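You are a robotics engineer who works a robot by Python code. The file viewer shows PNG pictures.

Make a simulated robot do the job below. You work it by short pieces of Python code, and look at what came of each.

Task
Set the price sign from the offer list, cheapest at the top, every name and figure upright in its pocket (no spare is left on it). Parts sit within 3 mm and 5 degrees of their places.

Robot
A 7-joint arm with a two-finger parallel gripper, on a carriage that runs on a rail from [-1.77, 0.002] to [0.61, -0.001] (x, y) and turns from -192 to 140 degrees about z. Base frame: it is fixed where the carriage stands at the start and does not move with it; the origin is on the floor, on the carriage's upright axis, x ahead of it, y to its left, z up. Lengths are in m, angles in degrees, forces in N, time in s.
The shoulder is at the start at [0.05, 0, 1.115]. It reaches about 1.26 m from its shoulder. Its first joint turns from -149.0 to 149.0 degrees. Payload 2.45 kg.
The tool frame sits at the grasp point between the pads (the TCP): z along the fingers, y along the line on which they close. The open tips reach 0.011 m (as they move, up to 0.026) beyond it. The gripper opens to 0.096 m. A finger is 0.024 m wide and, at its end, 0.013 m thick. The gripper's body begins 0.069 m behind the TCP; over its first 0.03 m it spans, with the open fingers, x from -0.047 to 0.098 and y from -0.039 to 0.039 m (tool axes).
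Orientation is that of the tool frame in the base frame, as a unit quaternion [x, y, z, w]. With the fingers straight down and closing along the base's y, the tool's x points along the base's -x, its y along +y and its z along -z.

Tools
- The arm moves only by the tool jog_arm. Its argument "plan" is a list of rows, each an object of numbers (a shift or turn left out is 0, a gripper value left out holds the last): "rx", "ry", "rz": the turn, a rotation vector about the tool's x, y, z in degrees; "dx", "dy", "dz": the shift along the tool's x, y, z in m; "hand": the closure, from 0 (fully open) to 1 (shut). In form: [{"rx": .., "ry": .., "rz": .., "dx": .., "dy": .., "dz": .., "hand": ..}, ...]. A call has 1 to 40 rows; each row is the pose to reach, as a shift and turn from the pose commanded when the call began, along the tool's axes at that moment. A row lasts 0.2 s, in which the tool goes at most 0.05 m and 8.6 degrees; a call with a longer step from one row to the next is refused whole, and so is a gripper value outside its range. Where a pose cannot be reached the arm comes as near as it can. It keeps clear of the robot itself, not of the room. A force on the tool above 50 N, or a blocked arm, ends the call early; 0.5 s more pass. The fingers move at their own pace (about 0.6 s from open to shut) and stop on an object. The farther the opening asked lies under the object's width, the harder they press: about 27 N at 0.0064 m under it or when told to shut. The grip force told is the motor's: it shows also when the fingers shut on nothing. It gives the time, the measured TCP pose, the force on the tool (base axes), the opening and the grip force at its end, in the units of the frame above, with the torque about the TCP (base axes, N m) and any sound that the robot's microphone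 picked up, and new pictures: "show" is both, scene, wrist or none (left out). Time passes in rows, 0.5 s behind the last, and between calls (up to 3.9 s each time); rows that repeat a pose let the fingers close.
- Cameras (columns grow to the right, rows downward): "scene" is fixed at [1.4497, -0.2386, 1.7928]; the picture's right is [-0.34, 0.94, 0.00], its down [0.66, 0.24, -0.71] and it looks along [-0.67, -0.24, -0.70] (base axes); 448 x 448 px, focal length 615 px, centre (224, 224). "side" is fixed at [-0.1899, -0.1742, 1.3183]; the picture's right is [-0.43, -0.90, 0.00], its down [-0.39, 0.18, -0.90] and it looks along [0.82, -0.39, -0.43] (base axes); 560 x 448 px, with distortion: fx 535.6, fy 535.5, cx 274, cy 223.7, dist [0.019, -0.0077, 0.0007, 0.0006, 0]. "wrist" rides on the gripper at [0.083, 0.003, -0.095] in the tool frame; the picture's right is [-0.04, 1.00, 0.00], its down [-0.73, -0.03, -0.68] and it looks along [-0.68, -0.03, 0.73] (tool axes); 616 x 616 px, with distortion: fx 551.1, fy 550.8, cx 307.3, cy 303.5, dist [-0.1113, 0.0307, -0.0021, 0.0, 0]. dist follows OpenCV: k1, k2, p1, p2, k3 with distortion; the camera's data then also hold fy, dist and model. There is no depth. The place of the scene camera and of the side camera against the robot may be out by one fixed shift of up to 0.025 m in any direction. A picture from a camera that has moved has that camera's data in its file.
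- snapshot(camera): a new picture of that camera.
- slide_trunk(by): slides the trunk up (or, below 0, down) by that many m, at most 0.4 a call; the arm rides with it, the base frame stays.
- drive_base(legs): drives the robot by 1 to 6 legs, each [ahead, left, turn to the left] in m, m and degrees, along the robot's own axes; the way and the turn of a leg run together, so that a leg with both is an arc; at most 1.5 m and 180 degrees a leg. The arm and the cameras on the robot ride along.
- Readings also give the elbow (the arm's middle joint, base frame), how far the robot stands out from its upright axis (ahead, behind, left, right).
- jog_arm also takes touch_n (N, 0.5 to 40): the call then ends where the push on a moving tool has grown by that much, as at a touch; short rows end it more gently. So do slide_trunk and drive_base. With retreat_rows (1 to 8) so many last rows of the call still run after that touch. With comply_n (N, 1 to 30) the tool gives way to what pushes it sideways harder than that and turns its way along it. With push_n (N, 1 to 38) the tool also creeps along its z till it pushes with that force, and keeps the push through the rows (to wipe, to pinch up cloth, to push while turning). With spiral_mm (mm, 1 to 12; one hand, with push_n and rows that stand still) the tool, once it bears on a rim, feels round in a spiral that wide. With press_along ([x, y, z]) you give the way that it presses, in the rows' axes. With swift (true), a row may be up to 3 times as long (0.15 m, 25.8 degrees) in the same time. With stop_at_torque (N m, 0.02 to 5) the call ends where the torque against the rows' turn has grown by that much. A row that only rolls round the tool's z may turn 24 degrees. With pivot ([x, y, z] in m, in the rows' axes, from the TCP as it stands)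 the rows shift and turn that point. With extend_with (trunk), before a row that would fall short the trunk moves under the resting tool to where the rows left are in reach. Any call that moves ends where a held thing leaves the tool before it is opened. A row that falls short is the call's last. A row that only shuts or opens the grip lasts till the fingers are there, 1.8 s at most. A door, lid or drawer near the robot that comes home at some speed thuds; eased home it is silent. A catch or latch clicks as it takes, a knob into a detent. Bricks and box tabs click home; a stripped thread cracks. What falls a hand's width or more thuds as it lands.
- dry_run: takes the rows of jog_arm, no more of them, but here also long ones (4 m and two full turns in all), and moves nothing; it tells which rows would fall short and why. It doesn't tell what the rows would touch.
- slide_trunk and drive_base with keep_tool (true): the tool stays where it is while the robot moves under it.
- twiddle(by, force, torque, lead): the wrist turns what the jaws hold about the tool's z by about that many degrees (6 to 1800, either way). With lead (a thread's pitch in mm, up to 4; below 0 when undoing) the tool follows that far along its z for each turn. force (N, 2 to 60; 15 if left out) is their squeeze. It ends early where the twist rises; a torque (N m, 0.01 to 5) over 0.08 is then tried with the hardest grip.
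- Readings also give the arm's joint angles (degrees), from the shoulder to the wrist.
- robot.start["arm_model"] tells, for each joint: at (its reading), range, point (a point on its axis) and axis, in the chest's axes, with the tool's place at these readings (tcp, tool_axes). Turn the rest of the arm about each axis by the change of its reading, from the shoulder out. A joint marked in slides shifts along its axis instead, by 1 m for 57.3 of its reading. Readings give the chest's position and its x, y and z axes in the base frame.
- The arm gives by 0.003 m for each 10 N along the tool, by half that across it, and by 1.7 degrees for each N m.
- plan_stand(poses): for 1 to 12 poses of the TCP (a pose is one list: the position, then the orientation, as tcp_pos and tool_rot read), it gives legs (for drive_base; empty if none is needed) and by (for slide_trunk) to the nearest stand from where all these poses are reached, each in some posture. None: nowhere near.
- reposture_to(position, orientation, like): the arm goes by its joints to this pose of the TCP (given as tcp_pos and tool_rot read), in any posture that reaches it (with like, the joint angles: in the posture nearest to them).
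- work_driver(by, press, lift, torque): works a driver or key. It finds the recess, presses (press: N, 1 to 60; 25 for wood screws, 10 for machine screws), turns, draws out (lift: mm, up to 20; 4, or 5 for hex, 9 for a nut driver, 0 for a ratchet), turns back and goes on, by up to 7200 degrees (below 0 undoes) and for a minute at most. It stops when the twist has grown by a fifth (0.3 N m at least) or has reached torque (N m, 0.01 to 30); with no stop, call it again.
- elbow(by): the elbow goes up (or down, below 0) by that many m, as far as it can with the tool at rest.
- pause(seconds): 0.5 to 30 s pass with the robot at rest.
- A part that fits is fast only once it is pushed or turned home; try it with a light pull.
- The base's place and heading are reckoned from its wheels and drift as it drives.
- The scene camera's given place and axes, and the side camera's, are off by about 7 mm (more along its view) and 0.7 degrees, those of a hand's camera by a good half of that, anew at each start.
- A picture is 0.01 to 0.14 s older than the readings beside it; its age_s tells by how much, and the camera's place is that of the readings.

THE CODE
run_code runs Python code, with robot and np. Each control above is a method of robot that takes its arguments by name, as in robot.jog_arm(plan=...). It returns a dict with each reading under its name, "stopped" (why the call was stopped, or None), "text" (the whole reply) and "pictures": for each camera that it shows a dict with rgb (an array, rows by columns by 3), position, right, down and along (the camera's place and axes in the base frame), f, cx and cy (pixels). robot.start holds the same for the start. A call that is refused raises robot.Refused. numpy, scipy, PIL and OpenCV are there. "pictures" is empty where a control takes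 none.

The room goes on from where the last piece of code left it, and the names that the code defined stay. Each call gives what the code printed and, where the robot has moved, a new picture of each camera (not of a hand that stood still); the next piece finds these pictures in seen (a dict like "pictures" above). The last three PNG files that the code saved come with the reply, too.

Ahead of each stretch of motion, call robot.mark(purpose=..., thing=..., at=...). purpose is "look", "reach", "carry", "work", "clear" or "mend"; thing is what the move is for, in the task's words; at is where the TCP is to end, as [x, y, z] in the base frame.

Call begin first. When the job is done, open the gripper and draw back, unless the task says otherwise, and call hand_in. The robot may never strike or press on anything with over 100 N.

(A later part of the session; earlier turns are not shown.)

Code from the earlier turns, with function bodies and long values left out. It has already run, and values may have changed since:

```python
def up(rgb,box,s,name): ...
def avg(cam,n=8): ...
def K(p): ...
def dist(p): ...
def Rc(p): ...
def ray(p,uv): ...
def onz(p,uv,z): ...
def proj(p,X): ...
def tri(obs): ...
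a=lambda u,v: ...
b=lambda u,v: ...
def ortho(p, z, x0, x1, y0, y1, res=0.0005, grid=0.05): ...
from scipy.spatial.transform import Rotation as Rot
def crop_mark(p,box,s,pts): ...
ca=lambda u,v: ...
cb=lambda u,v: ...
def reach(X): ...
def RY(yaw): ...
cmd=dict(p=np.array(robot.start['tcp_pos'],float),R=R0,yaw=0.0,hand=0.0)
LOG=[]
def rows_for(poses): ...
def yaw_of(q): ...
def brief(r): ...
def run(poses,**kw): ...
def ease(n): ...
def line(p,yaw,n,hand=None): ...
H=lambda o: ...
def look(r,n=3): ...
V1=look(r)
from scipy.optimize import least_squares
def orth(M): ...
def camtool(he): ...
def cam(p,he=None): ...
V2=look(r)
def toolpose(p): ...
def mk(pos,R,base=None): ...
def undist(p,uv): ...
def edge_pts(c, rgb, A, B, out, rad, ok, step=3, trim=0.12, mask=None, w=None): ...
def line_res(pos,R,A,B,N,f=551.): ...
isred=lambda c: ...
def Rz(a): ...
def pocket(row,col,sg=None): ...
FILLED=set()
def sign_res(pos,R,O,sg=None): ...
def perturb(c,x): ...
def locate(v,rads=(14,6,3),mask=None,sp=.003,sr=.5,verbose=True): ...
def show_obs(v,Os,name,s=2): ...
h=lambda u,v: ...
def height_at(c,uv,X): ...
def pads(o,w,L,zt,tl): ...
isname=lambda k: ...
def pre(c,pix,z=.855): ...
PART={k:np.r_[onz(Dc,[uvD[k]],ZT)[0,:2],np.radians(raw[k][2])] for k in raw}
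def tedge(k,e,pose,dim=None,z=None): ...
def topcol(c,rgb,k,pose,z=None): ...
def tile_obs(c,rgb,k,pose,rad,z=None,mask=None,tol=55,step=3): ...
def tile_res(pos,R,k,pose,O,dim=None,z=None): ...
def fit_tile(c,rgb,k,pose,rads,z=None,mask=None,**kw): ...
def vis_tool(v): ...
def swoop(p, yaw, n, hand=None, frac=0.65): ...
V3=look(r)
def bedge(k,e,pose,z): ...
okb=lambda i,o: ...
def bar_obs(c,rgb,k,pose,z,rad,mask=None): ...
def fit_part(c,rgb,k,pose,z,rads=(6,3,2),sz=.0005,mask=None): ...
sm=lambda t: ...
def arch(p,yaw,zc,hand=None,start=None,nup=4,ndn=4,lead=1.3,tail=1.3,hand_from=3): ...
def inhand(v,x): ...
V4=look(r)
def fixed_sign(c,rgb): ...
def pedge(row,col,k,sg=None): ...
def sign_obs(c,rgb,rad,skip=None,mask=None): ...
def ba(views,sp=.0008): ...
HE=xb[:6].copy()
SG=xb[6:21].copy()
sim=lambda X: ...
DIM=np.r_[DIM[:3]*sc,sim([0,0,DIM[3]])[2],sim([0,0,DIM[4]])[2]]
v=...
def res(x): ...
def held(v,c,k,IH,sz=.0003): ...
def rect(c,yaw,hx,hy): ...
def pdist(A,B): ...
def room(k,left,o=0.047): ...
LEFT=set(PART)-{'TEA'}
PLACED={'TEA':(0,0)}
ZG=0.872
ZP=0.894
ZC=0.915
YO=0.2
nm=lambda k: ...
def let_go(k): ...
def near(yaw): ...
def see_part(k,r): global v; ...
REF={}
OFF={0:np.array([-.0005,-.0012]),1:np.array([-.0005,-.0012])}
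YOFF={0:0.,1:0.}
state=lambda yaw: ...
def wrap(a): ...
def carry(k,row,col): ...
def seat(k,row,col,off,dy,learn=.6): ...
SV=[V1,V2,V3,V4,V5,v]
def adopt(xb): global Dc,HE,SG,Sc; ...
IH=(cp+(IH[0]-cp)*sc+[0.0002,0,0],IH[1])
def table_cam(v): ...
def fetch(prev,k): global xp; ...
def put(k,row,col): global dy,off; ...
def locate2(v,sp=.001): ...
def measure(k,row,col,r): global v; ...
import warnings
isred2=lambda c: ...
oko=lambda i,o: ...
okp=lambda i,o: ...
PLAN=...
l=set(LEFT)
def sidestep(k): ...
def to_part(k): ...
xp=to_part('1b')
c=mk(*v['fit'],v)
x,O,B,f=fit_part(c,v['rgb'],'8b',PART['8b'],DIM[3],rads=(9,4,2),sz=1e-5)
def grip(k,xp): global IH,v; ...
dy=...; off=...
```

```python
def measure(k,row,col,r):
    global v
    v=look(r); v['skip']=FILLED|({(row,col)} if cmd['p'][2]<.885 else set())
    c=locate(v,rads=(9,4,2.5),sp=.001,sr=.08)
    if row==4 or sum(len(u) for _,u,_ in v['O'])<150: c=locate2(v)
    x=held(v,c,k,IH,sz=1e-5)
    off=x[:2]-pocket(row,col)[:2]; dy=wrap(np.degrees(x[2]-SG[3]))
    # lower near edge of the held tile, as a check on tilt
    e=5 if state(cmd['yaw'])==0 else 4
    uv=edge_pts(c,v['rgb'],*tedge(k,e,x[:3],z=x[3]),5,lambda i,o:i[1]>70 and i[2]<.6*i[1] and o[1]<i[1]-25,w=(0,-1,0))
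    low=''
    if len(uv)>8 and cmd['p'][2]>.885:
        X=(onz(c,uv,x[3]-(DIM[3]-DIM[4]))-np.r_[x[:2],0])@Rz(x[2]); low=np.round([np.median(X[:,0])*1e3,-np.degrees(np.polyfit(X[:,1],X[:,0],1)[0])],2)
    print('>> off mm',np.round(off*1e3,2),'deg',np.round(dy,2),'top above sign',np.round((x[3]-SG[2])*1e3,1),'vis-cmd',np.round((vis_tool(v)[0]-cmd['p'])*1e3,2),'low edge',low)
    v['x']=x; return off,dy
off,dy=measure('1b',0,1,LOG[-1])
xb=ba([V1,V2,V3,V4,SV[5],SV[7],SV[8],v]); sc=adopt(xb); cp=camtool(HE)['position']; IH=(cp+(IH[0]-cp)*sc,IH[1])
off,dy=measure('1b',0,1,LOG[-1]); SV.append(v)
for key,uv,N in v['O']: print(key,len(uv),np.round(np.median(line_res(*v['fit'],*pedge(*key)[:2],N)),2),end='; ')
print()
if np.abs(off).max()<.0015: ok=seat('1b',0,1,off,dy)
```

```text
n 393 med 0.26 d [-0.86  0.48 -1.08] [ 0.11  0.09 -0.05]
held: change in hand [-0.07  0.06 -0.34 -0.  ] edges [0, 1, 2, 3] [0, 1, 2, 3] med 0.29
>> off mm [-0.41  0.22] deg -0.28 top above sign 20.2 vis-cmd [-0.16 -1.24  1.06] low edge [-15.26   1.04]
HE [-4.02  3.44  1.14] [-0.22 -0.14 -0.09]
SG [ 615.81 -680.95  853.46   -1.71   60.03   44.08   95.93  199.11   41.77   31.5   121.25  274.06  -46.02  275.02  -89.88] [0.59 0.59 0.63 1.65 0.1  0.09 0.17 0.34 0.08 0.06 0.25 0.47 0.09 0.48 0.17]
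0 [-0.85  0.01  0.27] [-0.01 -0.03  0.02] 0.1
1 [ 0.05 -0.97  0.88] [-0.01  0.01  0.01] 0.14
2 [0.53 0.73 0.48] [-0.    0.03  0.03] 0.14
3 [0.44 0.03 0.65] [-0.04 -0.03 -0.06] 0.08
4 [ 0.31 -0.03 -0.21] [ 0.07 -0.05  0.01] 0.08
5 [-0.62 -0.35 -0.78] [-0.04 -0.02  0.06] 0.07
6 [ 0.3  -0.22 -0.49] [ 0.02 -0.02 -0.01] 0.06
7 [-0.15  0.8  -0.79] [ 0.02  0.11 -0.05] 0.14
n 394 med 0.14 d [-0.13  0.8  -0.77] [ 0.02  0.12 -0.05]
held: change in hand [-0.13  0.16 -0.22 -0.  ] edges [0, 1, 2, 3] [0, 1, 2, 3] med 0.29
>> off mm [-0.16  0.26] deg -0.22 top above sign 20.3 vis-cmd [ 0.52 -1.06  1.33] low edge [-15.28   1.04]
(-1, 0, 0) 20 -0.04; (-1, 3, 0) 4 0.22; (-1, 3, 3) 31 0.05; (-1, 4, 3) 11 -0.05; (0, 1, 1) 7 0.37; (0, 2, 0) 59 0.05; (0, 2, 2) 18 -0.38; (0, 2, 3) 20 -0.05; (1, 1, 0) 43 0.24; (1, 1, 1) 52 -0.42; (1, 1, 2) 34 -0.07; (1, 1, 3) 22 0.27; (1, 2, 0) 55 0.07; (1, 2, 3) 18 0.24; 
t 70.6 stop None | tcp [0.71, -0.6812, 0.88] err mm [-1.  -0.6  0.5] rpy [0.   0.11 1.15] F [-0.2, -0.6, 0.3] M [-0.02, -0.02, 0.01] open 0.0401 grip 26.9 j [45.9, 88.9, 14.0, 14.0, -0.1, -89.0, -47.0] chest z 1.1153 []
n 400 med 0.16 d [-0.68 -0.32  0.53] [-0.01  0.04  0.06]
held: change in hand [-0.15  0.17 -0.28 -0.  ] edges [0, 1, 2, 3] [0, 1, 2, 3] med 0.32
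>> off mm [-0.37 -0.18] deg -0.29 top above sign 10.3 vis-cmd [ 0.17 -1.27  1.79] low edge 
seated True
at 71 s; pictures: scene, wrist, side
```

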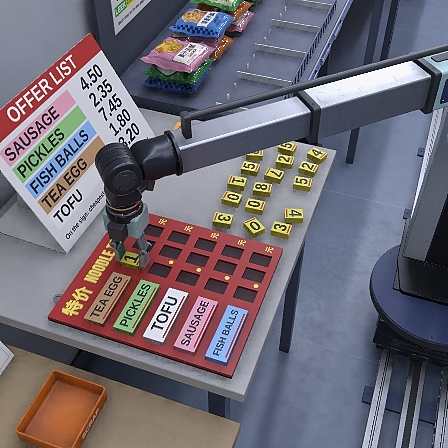

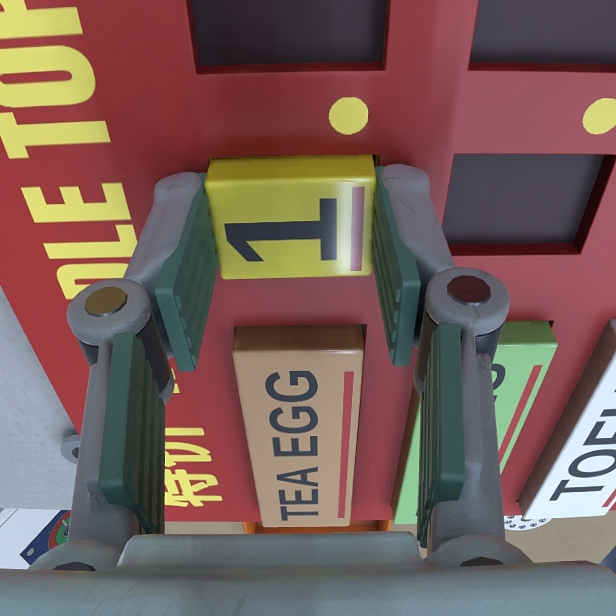

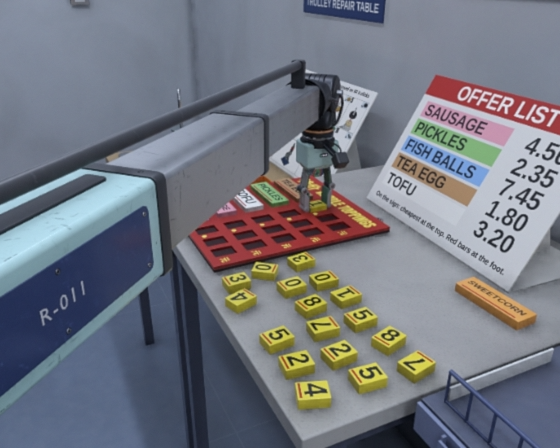

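```python
def fit_part(c,rgb,k,pose,z,rads=(6,3,2),sz=.0005,mask=None,sy=.3):
    x=np.r_[pose,z]; x0=x.copy(); pos,R=c['position'],Rc(c); wl=1 if isname(k) else .4
    for rad in rads:
        O=tile_obs(c,rgb,k,x[:3],rad,x[3],mask); B=bar_obs(c,rgb,k,x[:3],x[3],rad,mask)
        def res(x):
            return np.concatenate([tile_res(pos,R,k,x[:3],O,z=x[3])*.5]+[line_res(pos,R,*bedge(k,e,x[:3],x[3])[:2],N)*(2 if e<2 else wl) for e,uv,N in B]+[(x-x0)/[.01,.01,sy,sz]])
        s=least_squares(res,x,x_scale=[1e-3,1e-3,.03,1e-3],loss='soft_l1',f_scale=.5); x=s.x
    return x,O,B,s.fun[:-4]
def put(k,row,col):
    global off,dy,IH
    y0=180*round(IH[1]/180)-.2
    assert abs(IH[1]-y0)<2
    IH=(IH[0],y0); YOFF[0]=YOFF[1]=0
    off,dy=carry(k,row,col)
    n=sum(len(u) for _,u,_ in v['O']); dt=wrap(yaw_of(Rot.from_matrix(vis_tool(v)[1]).as_quat())[2]+IH[1]-np.degrees(SG[3]))
    if np.abs(off).max()<.003 and abs(dy)<1.8 and n>90 and abs(v['x'][3]-SG[2]-.0198)<.002:
        SV.append(v); return seat(k,row,col,off,dt if abs(dt)>.4 else 0)
    show_obs(v,v['O']+v['TO'],'a.png'); return False
ZS=0.8790
ok=fetch('1b','8b') and put('8b',0,2); print(ok)
```

```text
t 71.4 stop None | tcp [0.7108, -0.6813, 0.8802] err mm [-0.2 -0.7  0.7] rpy [0.   0.11 1.15] F [-0.5, 0.3, 0.2] M [0.0, 0.01, 0.0] open 0.0469 grip 0.1 j [45.9, 88.9, 14.0, 14.0, -0.1, -88.9, -47.0] chest z 1.1153 []
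t 74.7 stop None | tcp [0.4035, -0.5015, 0.8937] err mm [-1.2  0.3 -0.3] rpy [ 0.22 -0.13  7.34] F [1.4, 0.0, -0.4] M [0.01, -0.02, 0.0] open 0.0469 grip 0.2 j [54.9, 89.6, 4.4, 4.4, 0.2, -89.7, -62.3] chest z 1.1153 []
seen 8b vs map [ 0.35 -0.86 -0.15] edges [0, 1, 2, 3] [0, 1, 2, 3] n 204 med 0.23
room [(4.7, '1a'), (26.2, '7b')]
t 77.1 stop None | tcp [0.403, -0.5043, 0.8726] err mm [-1.1 -1.6  0.6] rpy [ 0.34 -0.14  7.34] F [0.4, -0.3, 0.4] M [0.01, 0.04, 0.04] open 0.04 grip 26.6 j [55.1, 87.6, 4.5, 4.5, 0.2, -87.8, -62.4] chest z 1.1153 []
in hand [ 0.42  0.61 17.17] -0.95 edges [0, 1, 2, 3] [0, 1, 2, 3] med 0.33 free z -0.35 bar [ 12.65 -12.61]
t 80.2 stop None | tcp [0.6591, -0.6808, 0.8906] err mm [-1.2 -0.4  0.6] rpy [0.   0.   0.23] F [0.0, -0.5, -0.5] M [0.02, -0.01, 0.02] open 0.04 grip 26.3 j [48.2, 89.5, 13.0, 13.0, 0.0, -89.5, -48.4] chest z 1.1153 []
n 505 med 0.17 d [ 0.42 -0.05  1.21] [-0.05  0.01  0.04]
held: change in hand [-0.03 -0.05 -0.67 -0.  ] edges [0, 1, 2, 3] [0, 1, 2, 3] med 0.23
>> off mm [-0.61 -0.24] deg -0.71 top above sign 21.2 vis-cmd [-0.54 -1.41  1.84] low edge [-15.11   1.19]
t 81.5 stop None | tcp [0.659, -0.6805, 0.8814] err mm [-1.9 -0.3  2.4] rpy [0.   0.   0.23] F [0.2, -0.4, 1.7] M [0.01, 0.04, 0.03] open 0.04 grip 26.1 j [48.2, 88.9, 13.0, 13.0, 0.0, -88.9, -48.3] chest z 1.1153 []
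n 499 med 0.17 d [-0.91 -0.25 -0.15] [-0.02  0.2   0.01]
held: change in hand [-0.02 -0.07 -0.69 -0.  ] edges [0, 1, 2, 3] [0, 1, 2, 3] med 0.25
>> off mm [-0.02  0.13] deg -0.73 top above sign 10.6 vis-cmd [-0.55 -1.28  2.22] low edge 
seated True
True
at 81 s; pictures: scene, wrist, side
```

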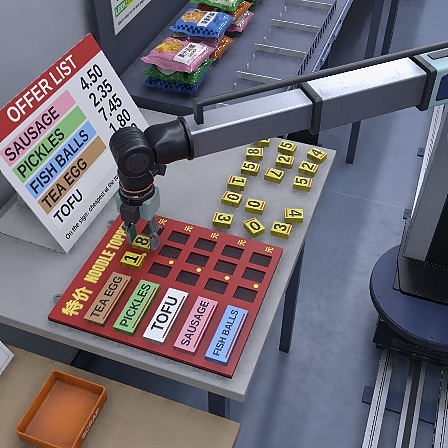

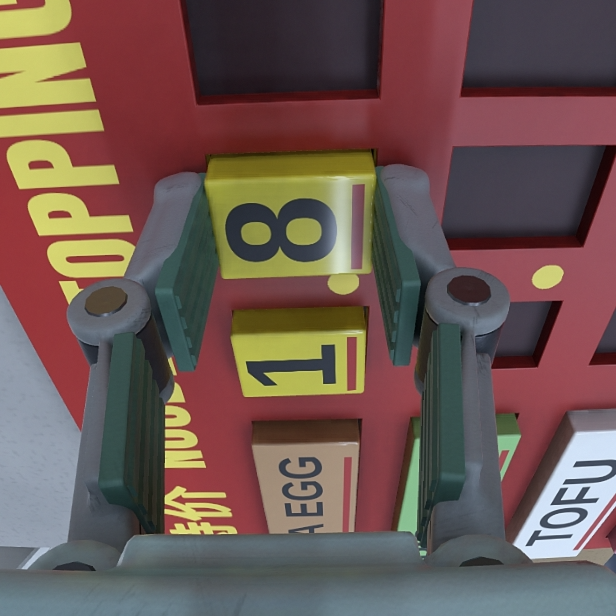

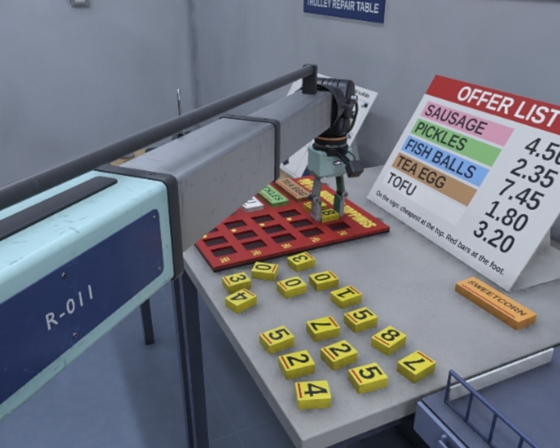

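```python
def rows_for(poses):
    rows=[]
    for p,yaw,h in poses:
        d=cmd['R'].inv().apply(np.array(p)-cmd['p']); rv=(cmd['R'].inv()*RY(yaw)).as_rotvec(degrees=True)
        if abs(yaw-cmd['yaw'])>170 and rv[2]*(cmd['yaw']-yaw)<0: rv=rv*(1-360/np.linalg.norm(rv))
        r=dict(dx=float(d[0]),dy=float(d[1]),dz=float(d[2]),rx=float(rv[0]),ry=float(rv[1]),rz=float(rv[2]))
        if h is not None: r['hand']=float(h)
        rows.append(r)
    return rows
OFF[1]=OFF[0].copy(); ZH=0.889
if fetch('8b','0b'):
    IH=(IH[0],180*round(IH[1]/180)-.2); YOFF[0]=YOFF[1]=0
    off,dy=carry('0b',0,3); show_obs(v,v['O']+v['TO'],'a.png')
```

```text
t 82.0 stop None | tcp [0.6598, -0.681, 0.8803] err mm [-1.1 -0.8  1.3] rpy [0.   0.   0.23] F [-0.2, 0.1, 0.4] M [-0.02, -0.02, 0.0] open 0.0467 grip 0.0 j [48.2, 88.8, 13.0, 13.0, 0.0, -88.8, -48.3] chest z 1.1153 []
t 84.8 stop None | tcp [0.5282, -0.4832, 0.8947] err mm [-1.3 -0.9  0.7] rpy [  0.18   0.18 -38.17] F [0.0, -0.3, 0.3] M [-0.02, -0.04, -0.01] open 0.0467 grip 0.1 j [45.3, 89.7, 6.3, 6.3, 0.2, -89.8, -7.2] chest z 1.1153 []
seen 0b vs map [0.16 0.39 0.71] edges [0, 1, 2, 3] [0, 1, 2, 3] n 204 med 0.24
room [(10.3, '3b'), (16.4, '3a')]
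t 86.5 stop None | tcp [0.5269, -0.4825, 0.873] err mm [-1.5 -0.5  1. ] rpy [  0.22   0.07 -37.56] F [0.4, -0.1, 0.7] M [0.01, -0.05, -0.01] open 0.04 grip 16.9 j [45.4, 87.8, 6.3, 6.3, 0.2, -88.0, -7.8] chest z 1.1153 []
in hand [-0.01  0.   17.24] -178.88 edges [0, 1, 3] [0, 1, 2, 3] med 0.23 free z -0.34 bar [ 12.6  -12.64]
t 91.5 stop None | tcp [0.6147, -0.681, 0.8897] err mm [-1.5 -1.4  0.7] rpy [  -0.11   -0.11 -179.89] F [-0.2, 0.5, -1.0] M [0.02, 0.02, 0.04] open 0.04 grip 26.4 j [50.4, 89.4, 12.2, 12.2, 0.1, -89.5, 129.5] chest z 1.1153 []
n 319 med 0.22 d [0.32 2.75 1.4 ] [-0.12  0.15 -0.08]
held: change in hand [-0.13  0.1   1.1  -0.  ] edges [0, 1, 2, 3] [0, 1, 2, 3] med 0.27
>> off mm [-1.77  0.41] deg 1.07 top above sign 19.6 vis-cmd [-1.99 -1.08  1.35] low edge [15.27 -0.81]
at 92 s; pictures: scene, wrist, side, a.png
```

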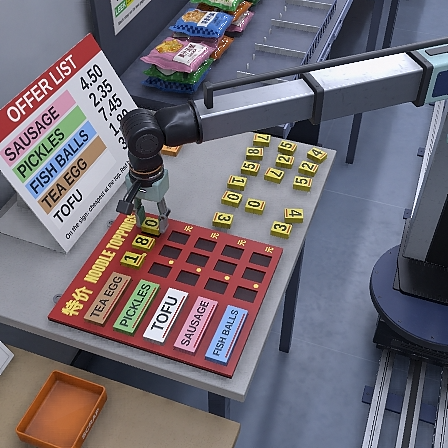

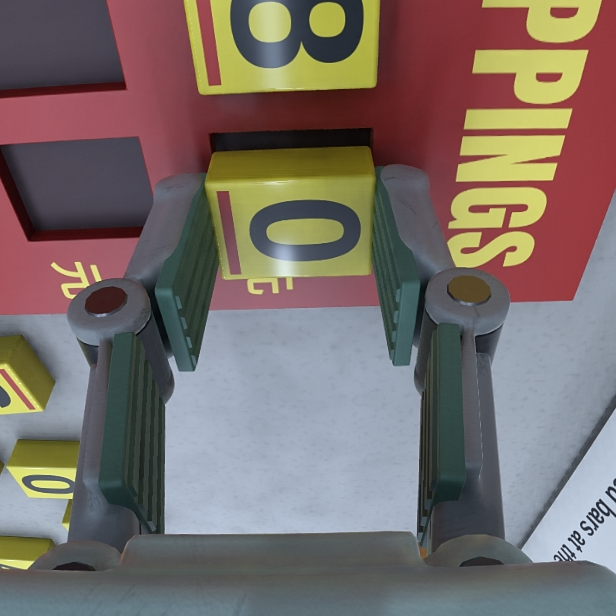

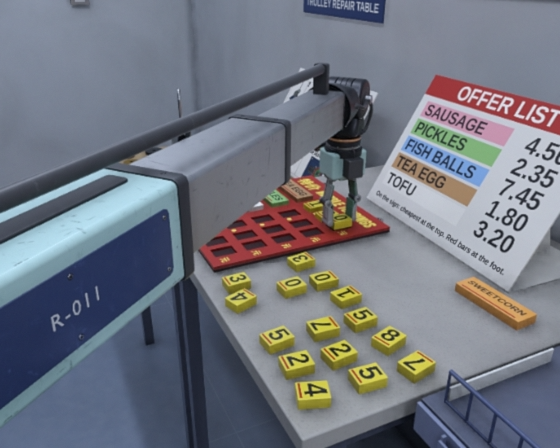

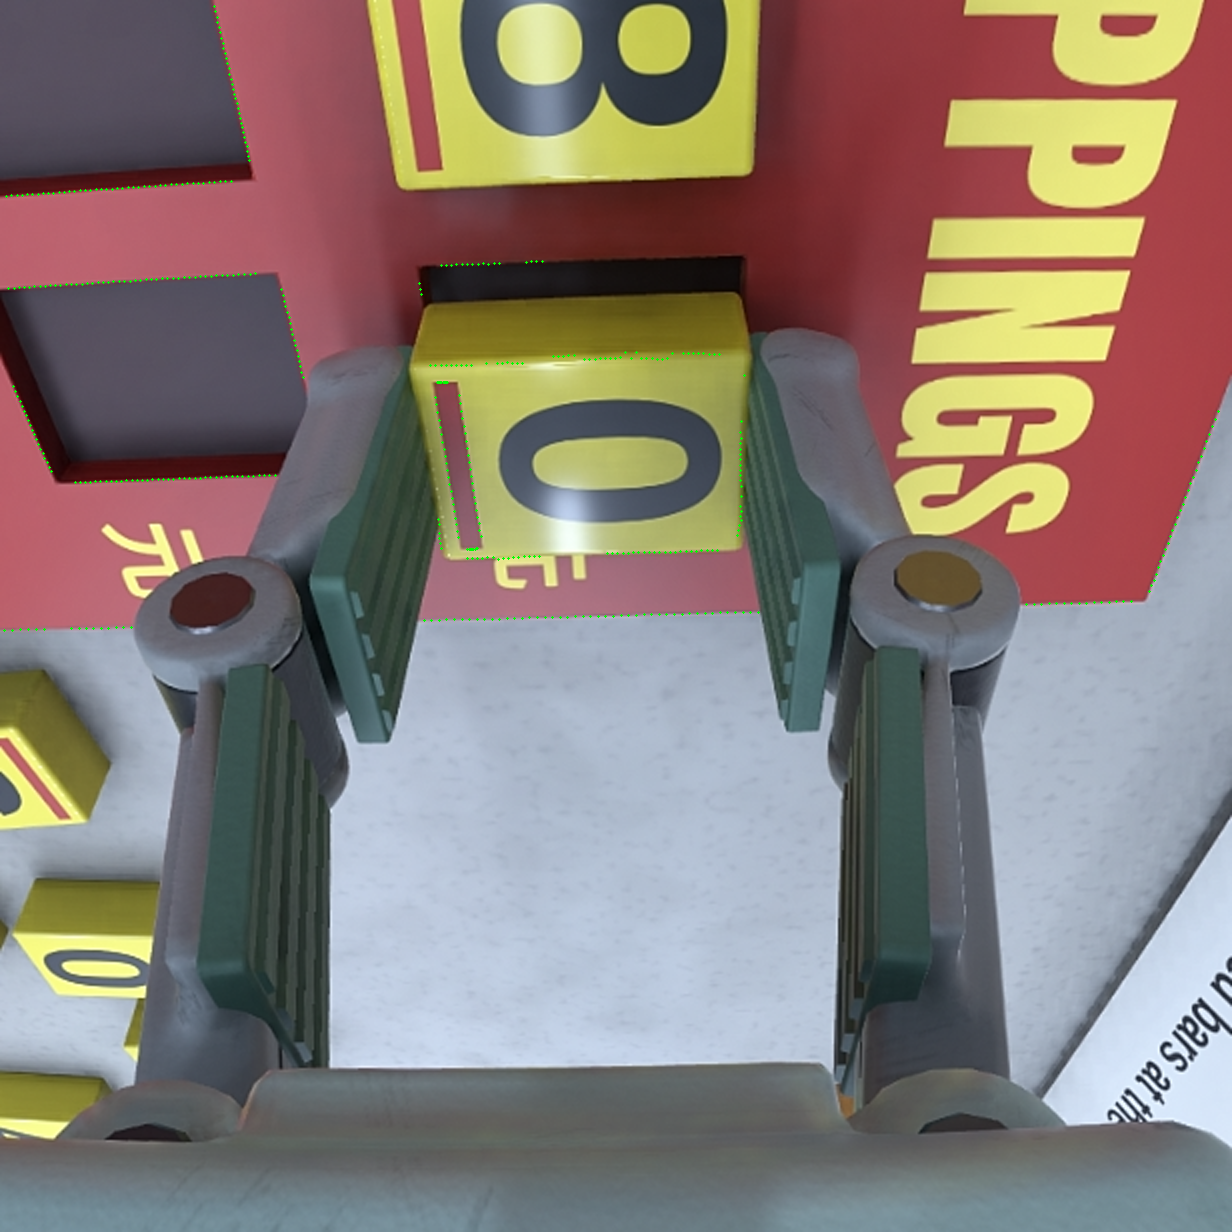

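```python
okp=lambda i,o:isred2(o) and ((o[0]>95 and i[0]<o[0]-30) or i[0]<35) and i[1]<100 and i[0]>i[1]-3
SV.append(v); ok=seat('0b',0,3,off,0,learn=1)
```

```text
t 92.8 stop None | tcp [0.6164, -0.681, 0.8797] err mm [-1.5 -1.   0.7] rpy [  -0.11    0.   -179.89] F [0.2, -0.1, 0.9] M [0.0, -0.01, 0.0] open 0.04 grip 26.4 j [50.3, 88.8, 12.2, 12.2, 0.1, -88.9, 129.5] chest z 1.1153 []
n 294 med 0.2 d [ 0.46  1.49 -0.58] [0.06 0.05 0.02]
held: change in hand [-0.09  0.12  1.22 -0.  ] edges [0, 1, 2, 3] [0, 1, 2, 3] med 0.27
>> off mm [0.43 0.36] deg 1.26 top above sign 10.7 vis-cmd [-1.59 -0.73  2.43] low edge 
seated True
at 93 s; pictures: scene, wrist, side
```

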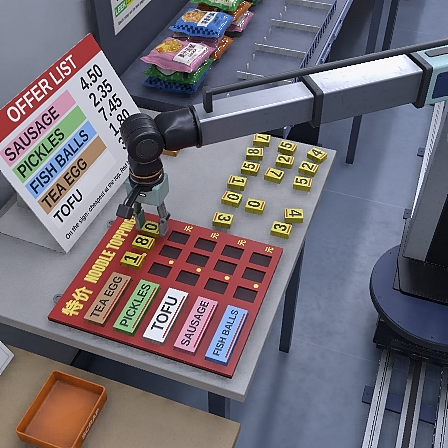

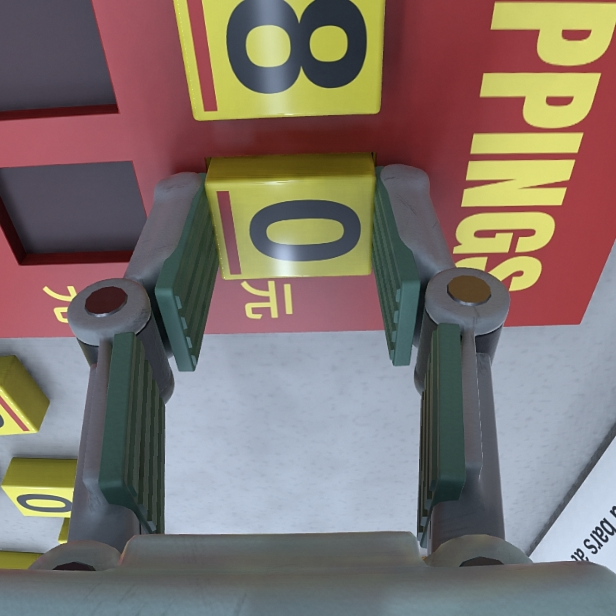

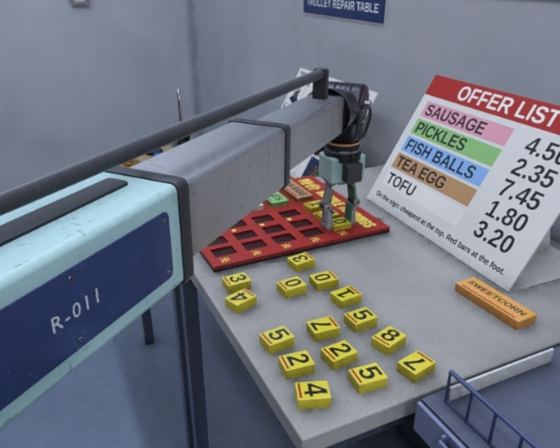

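```python
def fetch(prev,k):
    global xp
    if prev: let_go(prev)
    xp=to_part(k)
    xp[2]+=np.radians(.6 if abs(wrap(np.degrees(xp[2])-cmd['yaw']))<90 else -.8)
    if v['good'] and np.linalg.norm(xp[:2]-PART[k][:2])<.006 and abs(xp[2]-PART[k][2])<.06 and LOG[-1]['stopped'] is None: return grip(k,xp)
    show_obs(v,v['TO'],'a.png'); return False
ok=fetch('0b','2b') and put('2b',1,1); print(ok)
```

```text
t 93.6 stop None | tcp [0.6161, -0.681, 0.879] err mm [-1.8 -1.   0. ] rpy [   0.      0.   -179.89] F [-0.3, -0.2, -0.7] M [0.01, -0.02, 0.0] open 0.0467 grip 0.0 j [50.3, 88.8, 12.2, 12.2, 0.1, -88.7, 129.5] chest z 1.1153 []
t 97.0 stop None | tcp [0.2941, -0.4217, 0.8956] err mm [ 0.  -1.6  1.6] rpy [ -0.12   0.11 174.5 ] F [0.1, -0.4, -0.3] M [0.02, 0.02, 0.02] open 0.0467 grip 0.0 j [60.1, 89.6, 0.7, 0.7, 0.2, -89.4, 125.4] chest z 1.1153 []
seen 2b vs map [-0.01 -0.09 -0.53] edges [2, 3] [2, 3] n 89 med 0.16
False
at 97 s; pictures: scene, wrist, side, a.png
```

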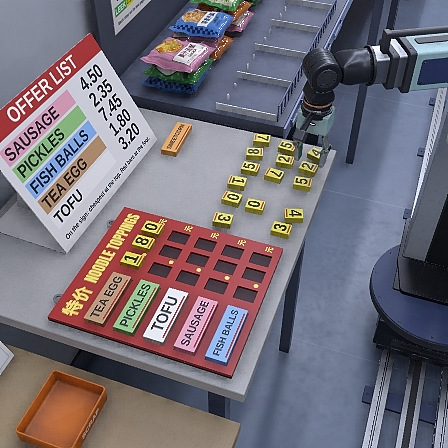

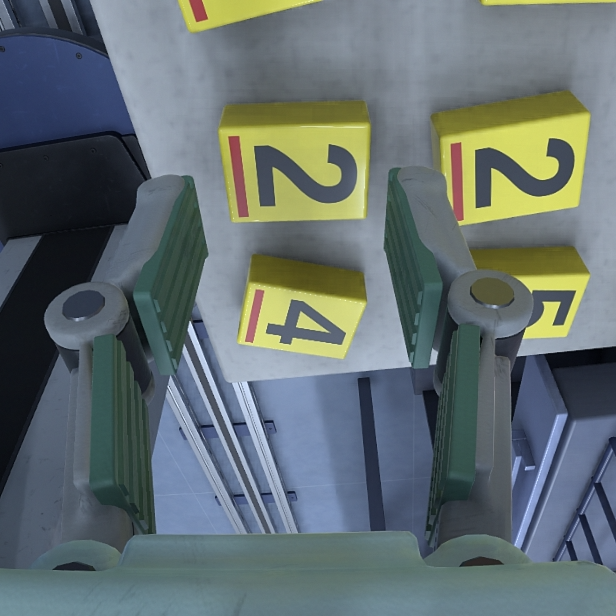

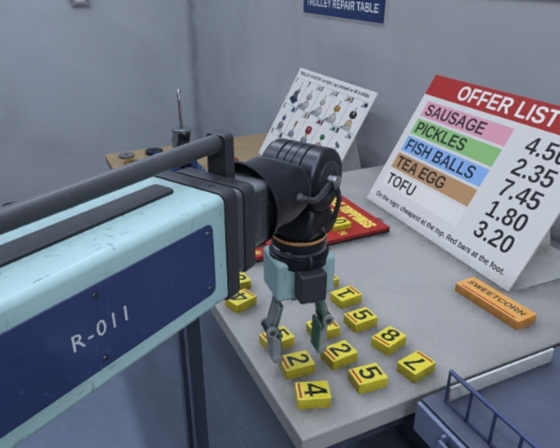

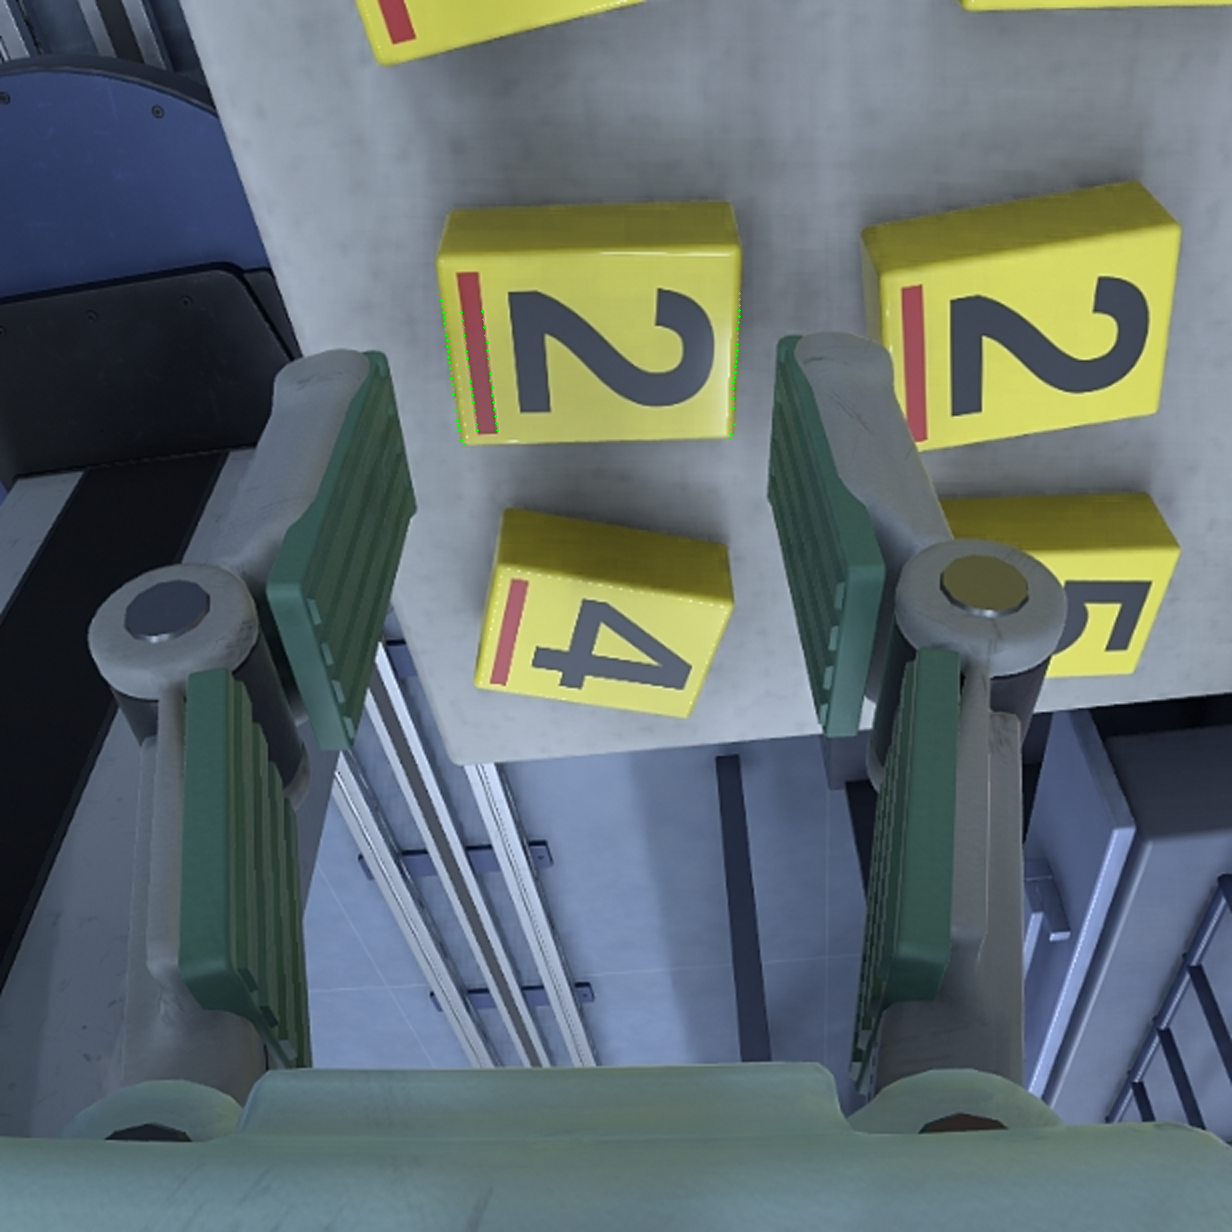

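```python
TOFF={0:np.array([-.0005,-.0008,.0009]),1:np.array([-.0020,-.0006,.0009])}
def table_cam(v):
    c=cam(v); t,Rt=toolpose(v); d=cmd['p']+TOFF[state(cmd['yaw'])]-t
    d[2]=.75*d[2]+.125*(v['tcp'][2]-t[2])
    v['fit']=(c['position']+d,orth(Rc(c))); return mk(*v['fit'],v)
def see_part(k,r):
    global v
    v=look(r); c=table_cam(v); p=PART[k]
    x,O,B,f=fit_part(c,v['rgb'],k,p,DIM[3],rads=(16,8,4,2),sz=1e-5)
    print('seen',k,'vs map',np.round((x[:3]-p)*[1e3,1e3,57.3],2),'edges',[e for e,_,_ in O],[e for e,_,_ in B],'n',len(f),'med',np.round(np.median(abs(f)),2))
    v['TO']=O+B; v['good']=len(O)>=4 and len(B)>=3 and len(f)>130 and np.median(abs(f))<.45
    return x[:3]
def to_part(k):
    p=PART[k]; yaw=near(np.degrees(p[2])+YO); s=sidestep(k)-TOFF[state(yaw)][:2]
    robot.mark(purpose='reach',thing=nm(k),at=[p[0],p[1],ZG])
    r=run(arch([p[0]+s[0],p[1]+s[1],ZP],yaw,ZC)); return see_part(k,r)
for k in ('2b','2a','4b','5b','5c','7b','5a','8a','7a'): PART[k][0]+=.002
xp=see_part('2b',LOG[-1]); c=mk(*v['fit'],v)
for j in ('2a','4b','5b'):
    x,O,B,f=fit_part(c,v['rgb'],j,PART[j],DIM[3],rads=(10,4,2),sz=1e-5); print(j,np.round((x[:3]-PART[j])*[1e3,1e3,57.3],2),len(f),np.median(abs(f)))
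    if len(O)==4: PART[j]=x[:3]
if v['good']:
    xp[2]-=np.radians(.8); ok=grip('2b',xp) and put('2b',1,1); print(ok)
```

```text
seen 2b vs map [ 0.44 -0.33  0.32] edges [0, 1, 2, 3] [0, 1, 2, 3] n 213 med 0.24
2a [0.52 0.19 0.55] 189 0.20153470400666104
4b [ 1.28 -0.23  0.09] 154 0.31314106852307044
5b [ 1.69 -0.4  -8.78] 13 0.3047250321877426
room [(0.9, '2a'), (26.1, '5c')]
t 98.7 stop None | tcp [0.2964, -0.4198, 0.8735] err mm [-0.7 -0.2  1.5] rpy [ -0.01   0.11 173.93] F [1.1, -0.7, 2.1] M [-0.04, -0.09, -0.01] open 0.0401 grip 16.6 j [59.7, 86.9, 0.8, 0.8, 0.2, -86.8, 126.3] chest z 1.1153 []
in hand [ 0.1  -0.17 17.23] -179.54 edges [0, 1, 2, 3] [0, 1, 2, 3] med 0.32 free z -0.55 bar [ 12.63 -12.69]
t 102.4 stop None | tcp [0.7134, -0.6229, 0.8895] err mm [-0.4 -2.6  0.5] rpy [   0.    0. -180.] F [1.0, -0.1, -0.5] M [0.01, -0.01, -0.01] open 0.0401 grip 25.6 j [43.2, 89.4, 12.9, 12.9, 0.0, -89.4, 136.7] chest z 1.1153 []
n 588 med 0.16 d [-0.68  0.19  0.1 ] [-0.15  0.01  0.08]
held: change in hand [ 0.07 -0.06  0.78  0.  ] edges [0, 1, 2, 3] [0, 1, 2, 3] med 0.3
>> off mm [ 0.76 -0.76] deg 0.76 top above sign 19.2 vis-cmd [-1.46 -1.64  0.93] low edge [15.17 -0.94]
t 103.8 stop None | tcp [0.7116, -0.6191, 0.8803] err mm [-1.5  0.4  1.3] rpy [   0.    0. -180.] F [0.1, 0.9, 1.1] M [-0.06, -0.03, 0.0] open 0.0401 grip 26.2 j [43.2, 88.9, 12.8, 12.8, 0.0, -88.9, 136.8] chest z 1.1153 []
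n 556 med 0.16 d [ 0.13  0.83 -0.43] [-0.02  0.06  0.16]
held: change in hand [ 0.06 -0.03  0.76  0.  ] edges [0, 1, 2, 3] [0, 1, 2, 3] med 0.31
>> off mm [0.05 0.92] deg 0.72 top above sign 10.4 vis-cmd [-1.4  -0.75  2.11] low edge 
seated True
True
at 104 s; pictures: scene, wrist, side
```

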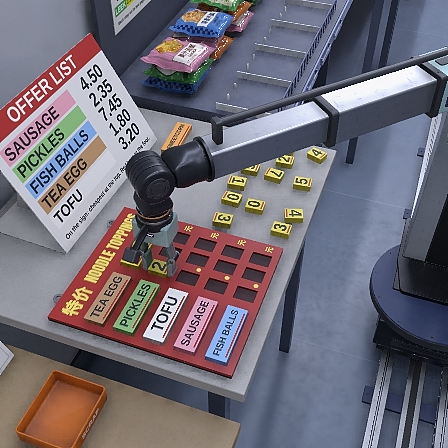

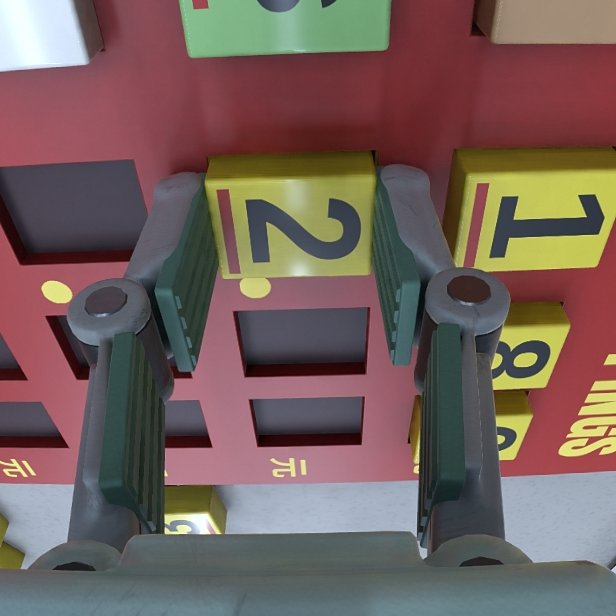

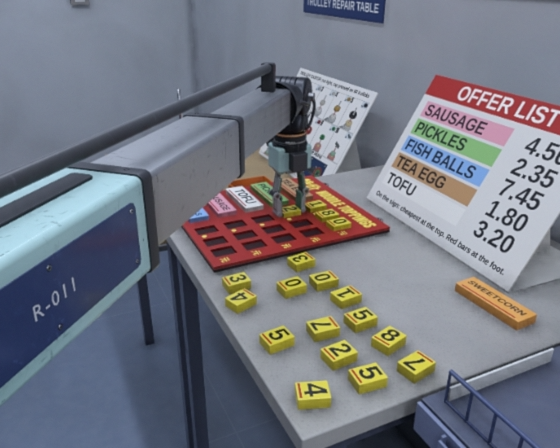

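```python
OFF[0]=np.array([-.0003,-.00128]); OFF[1]=np.array([-.0015,-.0008])
def seat(k,row,col,off,dy):
    st=state(cmd['yaw']); cor=off-np.clip(off*.5,-.0004,.0004)
    g=np.r_[cmd['p'][:2]-cor,ZS]
    robot.mark(purpose='carry',thing=nm(k),at=g.tolist())
    r=run(swoop(g,cmd['yaw']-dy,5,frac=.35),touch_n=4)
    off,dy=measure(k,row,col,r)
    ok=v['x'][3]-SG[2]<0.012 and np.abs(off).max()<.0013
    if ok:
        FILLED.add((row,col)); PLACED[k]=(row,col); LEFT.discard(k); REF[k]=v['x']
        if r['stopped'] is None: OFF[st]=.5*OFF[st]+.5*(vis_tool(v)[0]-cmd['p'])[:2]
    print('seated',ok); return ok
ok=fetch('2b','3b') and put('3b',1,2); print(ok)
```

```text
t 104.5 stop None | tcp [0.7114, -0.6198, 0.8784] err mm [-1.7 -0.3 -0.6] rpy [   0.      0.11 -180.  ] F [-0.1, 0.4, 0.7] M [-0.01, 0.04, 0.0] open 0.0469 grip 0.0 j [43.2, 88.8, 12.8, 12.8, 0.0, -88.7, 136.8] chest z 1.1153 []
t 107.4 stop None | tcp [0.5143, -0.4245, 0.8943] err mm [-1.7 -0.5  0.3] rpy [   0.23    0.23 -178.97] F [-0.2, 0.1, 0.3] M [0.01, 0.02, 0.0] open 0.0469 grip 0.1 j [42.4, 89.7, 4.8, 4.8, 0.0, -89.3, 136.5] chest z 1.1153 []
seen 3b vs map [ 1.2  -1.42 -0.47] edges [0, 1, 2, 3] [0, 1, 2, 3] n 196 med 0.25
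room [(30.8, '0c'), (27.7, '4a')]
t 109.1 stop None | tcp [0.5163, -0.4265, 0.8723] err mm [-0.9 -1.4  0.3] rpy [  -0.11    0.11 -179.77] F [-0.5, -0.2, 0.3] M [0.01, 0.01, 0.01] open 0.0401 grip 16.3 j [42.5, 87.6, 4.9, 4.9, 0.1, -87.6, 137.3] chest z 1.1153 []
in hand [-0.3  -0.11 17.23] -178.78 edges [0, 1, 2, 3] [0, 1, 2, 3] med 0.27 free z -0.16 bar [ 12.62 -12.68]
t 111.8 stop None | tcp [0.6616, -0.6235, 0.8883] err mm [-0.2 -3.2 -0.7] rpy [  -0.11    0.11 -179.77] F [-0.2, -0.1, -0.1] M [0.03, 0.02, 0.02] open 0.0401 grip 26.3 j [45.6, 89.4, 11.8, 11.8, 0.1, -89.4, 134.3] chest z 1.1153 []
n 458 med 0.16 d [-0.73  1.48  0.03] [-0.08  0.06  0.06]
held: change in hand [-0.08  0.02  1.04 -0.  ] edges [0, 1, 2, 3] [0, 1, 2, 3] med 0.32
>> off mm [ 0.19 -0.56] deg 1.1 top above sign 20.0 vis-cmd [-1.28 -1.38  1.7 ] low edge [15.25 -0.93]
t 113.2 stop None | tcp [0.6587, -0.6208, 0.8815] err mm [-3.  -0.8  2.5] rpy [  -0.11    0.11 -179.77] F [-1.1, 0.6, 0.7] M [0.02, 0.0, 0.02] open 0.0401 grip 26.4 j [45.5, 88.8, 11.8, 11.8, 0.1, -88.8, 134.3] chest z 1.1153 []
n 462 med 0.2 d [-0.27  0.55  0.69] [-0.11 -0.01  0.04]
held: change in hand [-0.05  0.01  1.1  -0.  ] edges [0, 1, 2, 3] [0, 1, 2, 3] med 0.29
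>> off mm [-0.19  0.4 ] deg 1.15 top above sign 10.5 vis-cmd [-1.59 -0.69  2.23] low edge 
seated True
True
at 113 s; pictures: scene, wrist, side
```

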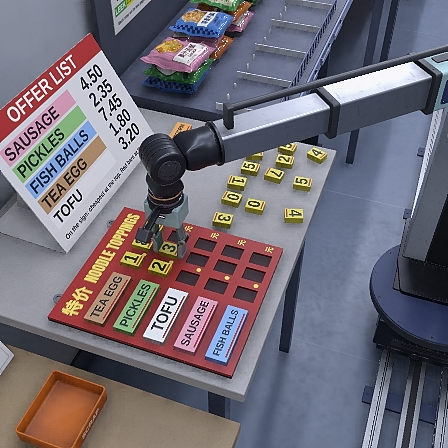

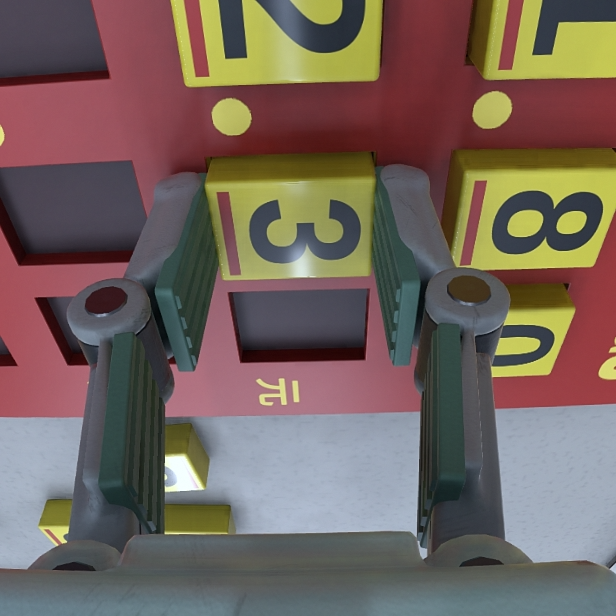

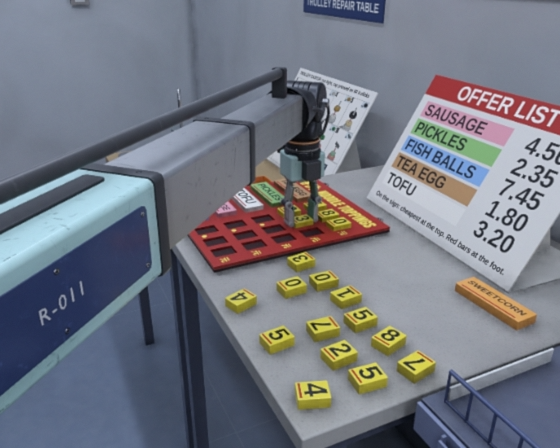

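```python
ok=fetch('3b','5c') and put('5c',1,3); print(ok)
```

```text
t 114.0 stop None | tcp [0.6597, -0.6208, 0.8791] err mm [-2.  -0.8  0.1] rpy [  -0.11    0.11 -179.77] F [0.8, 0.1, 0.8] M [0.0, -0.01, -0.01] open 0.0466 grip 0.1 j [45.5, 88.7, 11.8, 11.8, 0.1, -88.7, 134.3] chest z 1.1153 []
t 117.3 stop None | tcp [0.3533, -0.4208, 0.8934] err mm [-1.  -0.8 -0.6] rpy [  -0.11    0.12 -174.61] F [-0.1, -0.1, -0.8] M [-0.01, -0.02, -0.01] open 0.0466 grip 0.1 j [54.2, 89.5, 1.7, 1.7, 0.0, -89.6, 120.3] chest z 1.1153 []
seen 5c vs map [ 0.06 -0.49  0.72] edges [0, 1, 2, 3] [0, 1, 2, 3] n 194 med 0.28
room [(11.1, '7b'), (70.3, '7b')]
t 119.0 stop None | tcp [0.3536, -0.4203, 0.8734] err mm [-0.7 -0.2  1.4] rpy [  -0.11    0.12 -174.61] F [0.1, -0.8, -0.2] M [-0.01, -0.02, 0.0] open 0.0405 grip 16.6 j [54.2, 87.1, 1.7, 1.7, 0.0, -87.2, 120.3] chest z 1.1153 []
in hand [-0.16 -0.26 17.4 ] -178.04 edges [0, 1, 2, 3] [0, 1, 2, 3] med 0.33 free z -0.09 bar [ 12.62 -12.69]
Traceback (most recent call last):
  File "code42", line 2, in <module>
    ok=fetch('3b','5c') and put('5c',1,3); print(ok)
                            ~~~^^^^^^^^^^
  File "code36", line 13, in put
    assert abs(IH[1]-y0)<2
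           ^^^^^^^^^^^^^^^
AssertionError
at 119 s; pictures: scene, wrist, side
```

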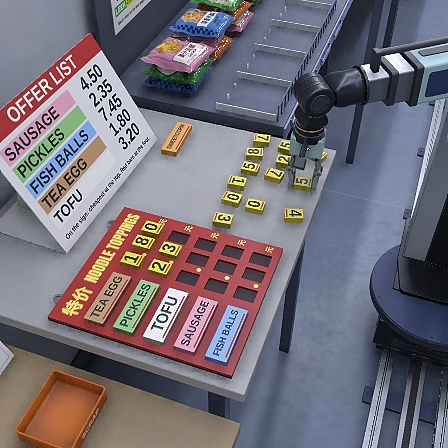

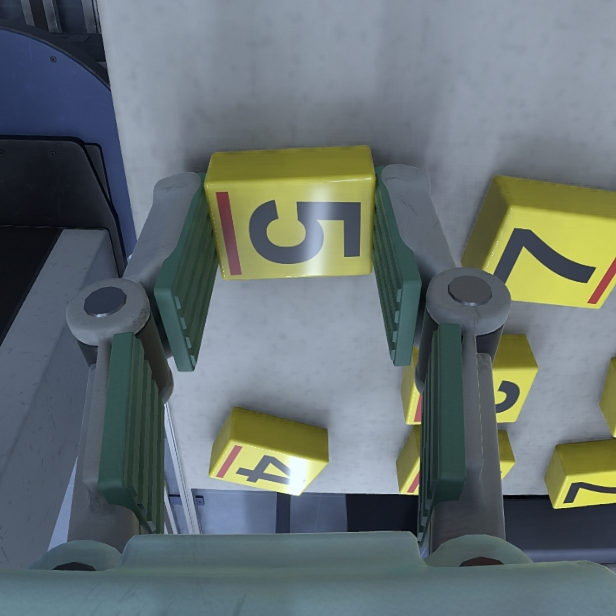

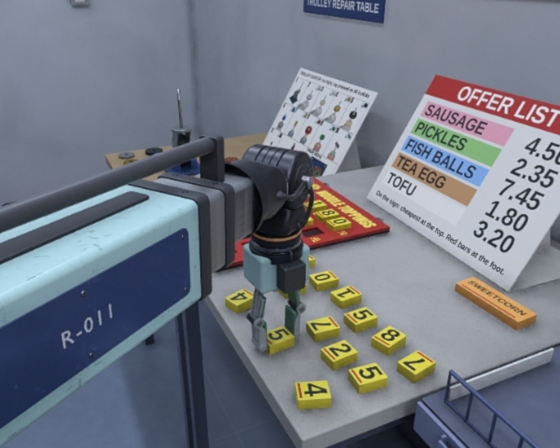

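```python
def put(k,row,col):
    global off,dy,IH
    y0=180*round(IH[1]/180)-.2; bias=1.0 if abs(wrap(y0))>90 else -.75
    assert abs(IH[1]-y0-bias)<3
    IH=(IH[0],y0); YOFF[0]=YOFF[1]=0
    off,dy=carry(k,row,col); dt=dy-bias
    n=sum(len(u) for _,u,_ in v['O'])
    if np.abs(off).max()<.003 and abs(dt)<2 and n>90 and abs(v['x'][3]-SG[2]-.0198)<.002:
        SV.append(v); return seat(k,row,col,off,dt if abs(dt)>.5 else 0)
    show_obs(v,v['O']+v['TO'],'a.png'); return False
ok=put('5c',1,3); print(ok)
```

```text
t 122.1 stop None | tcp [0.6171, -0.622, 0.8897] err mm [-0.5 -1.6  0.7] rpy [  -0.23   -0.11 -179.66] F [0.1, 0.1, -0.5] M [0.0, 0.04, -0.01] open 0.0405 grip 26.7 j [47.6, 89.4, 10.9, 10.9, 0.0, -89.6, 132.1] chest z 1.1153 []
n 289 med 0.22 d [-0.77  0.96  1.16] [-0.08  0.02  0.07]
held: change in hand [-0.11 -0.06  1.71 -0.  ] edges [0, 1, 2, 3] [0, 1, 2, 3] med 0.3
>> off mm [ 1.07 -0.13] deg 1.88 top above sign 19.8 vis-cmd [-0.34 -0.82  1.68] low edge [15.42 -0.9 ]
t 123.5 stop None | tcp [0.6156, -0.6211, 0.8802] err mm [-1.3 -0.7  1.2] rpy [ -0.11  -0.   179.2 ] F [0.7, 0.0, 1.1] M [-0.04, -0.02, -0.02] open 0.0405 grip 26.2 j [47.7, 88.8, 10.9, 10.9, 0.0, -88.9, 133.1] chest z 1.1153 []
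n 281 med 0.23 d [-0.27  1.54  0.41] [-0.02  0.    0.17]
held: change in hand [-0.18 -0.08  1.45 -0.  ] edges [0, 1, 2, 3] [0, 1, 2, 3] med 0.25
>> off mm [-0.1   0.08] deg 0.54 top above sign 10.4 vis-cmd [-0.77 -0.66  2.3 ] low edge 
seated True
True
at 124 s; pictures: scene, wrist, side
```

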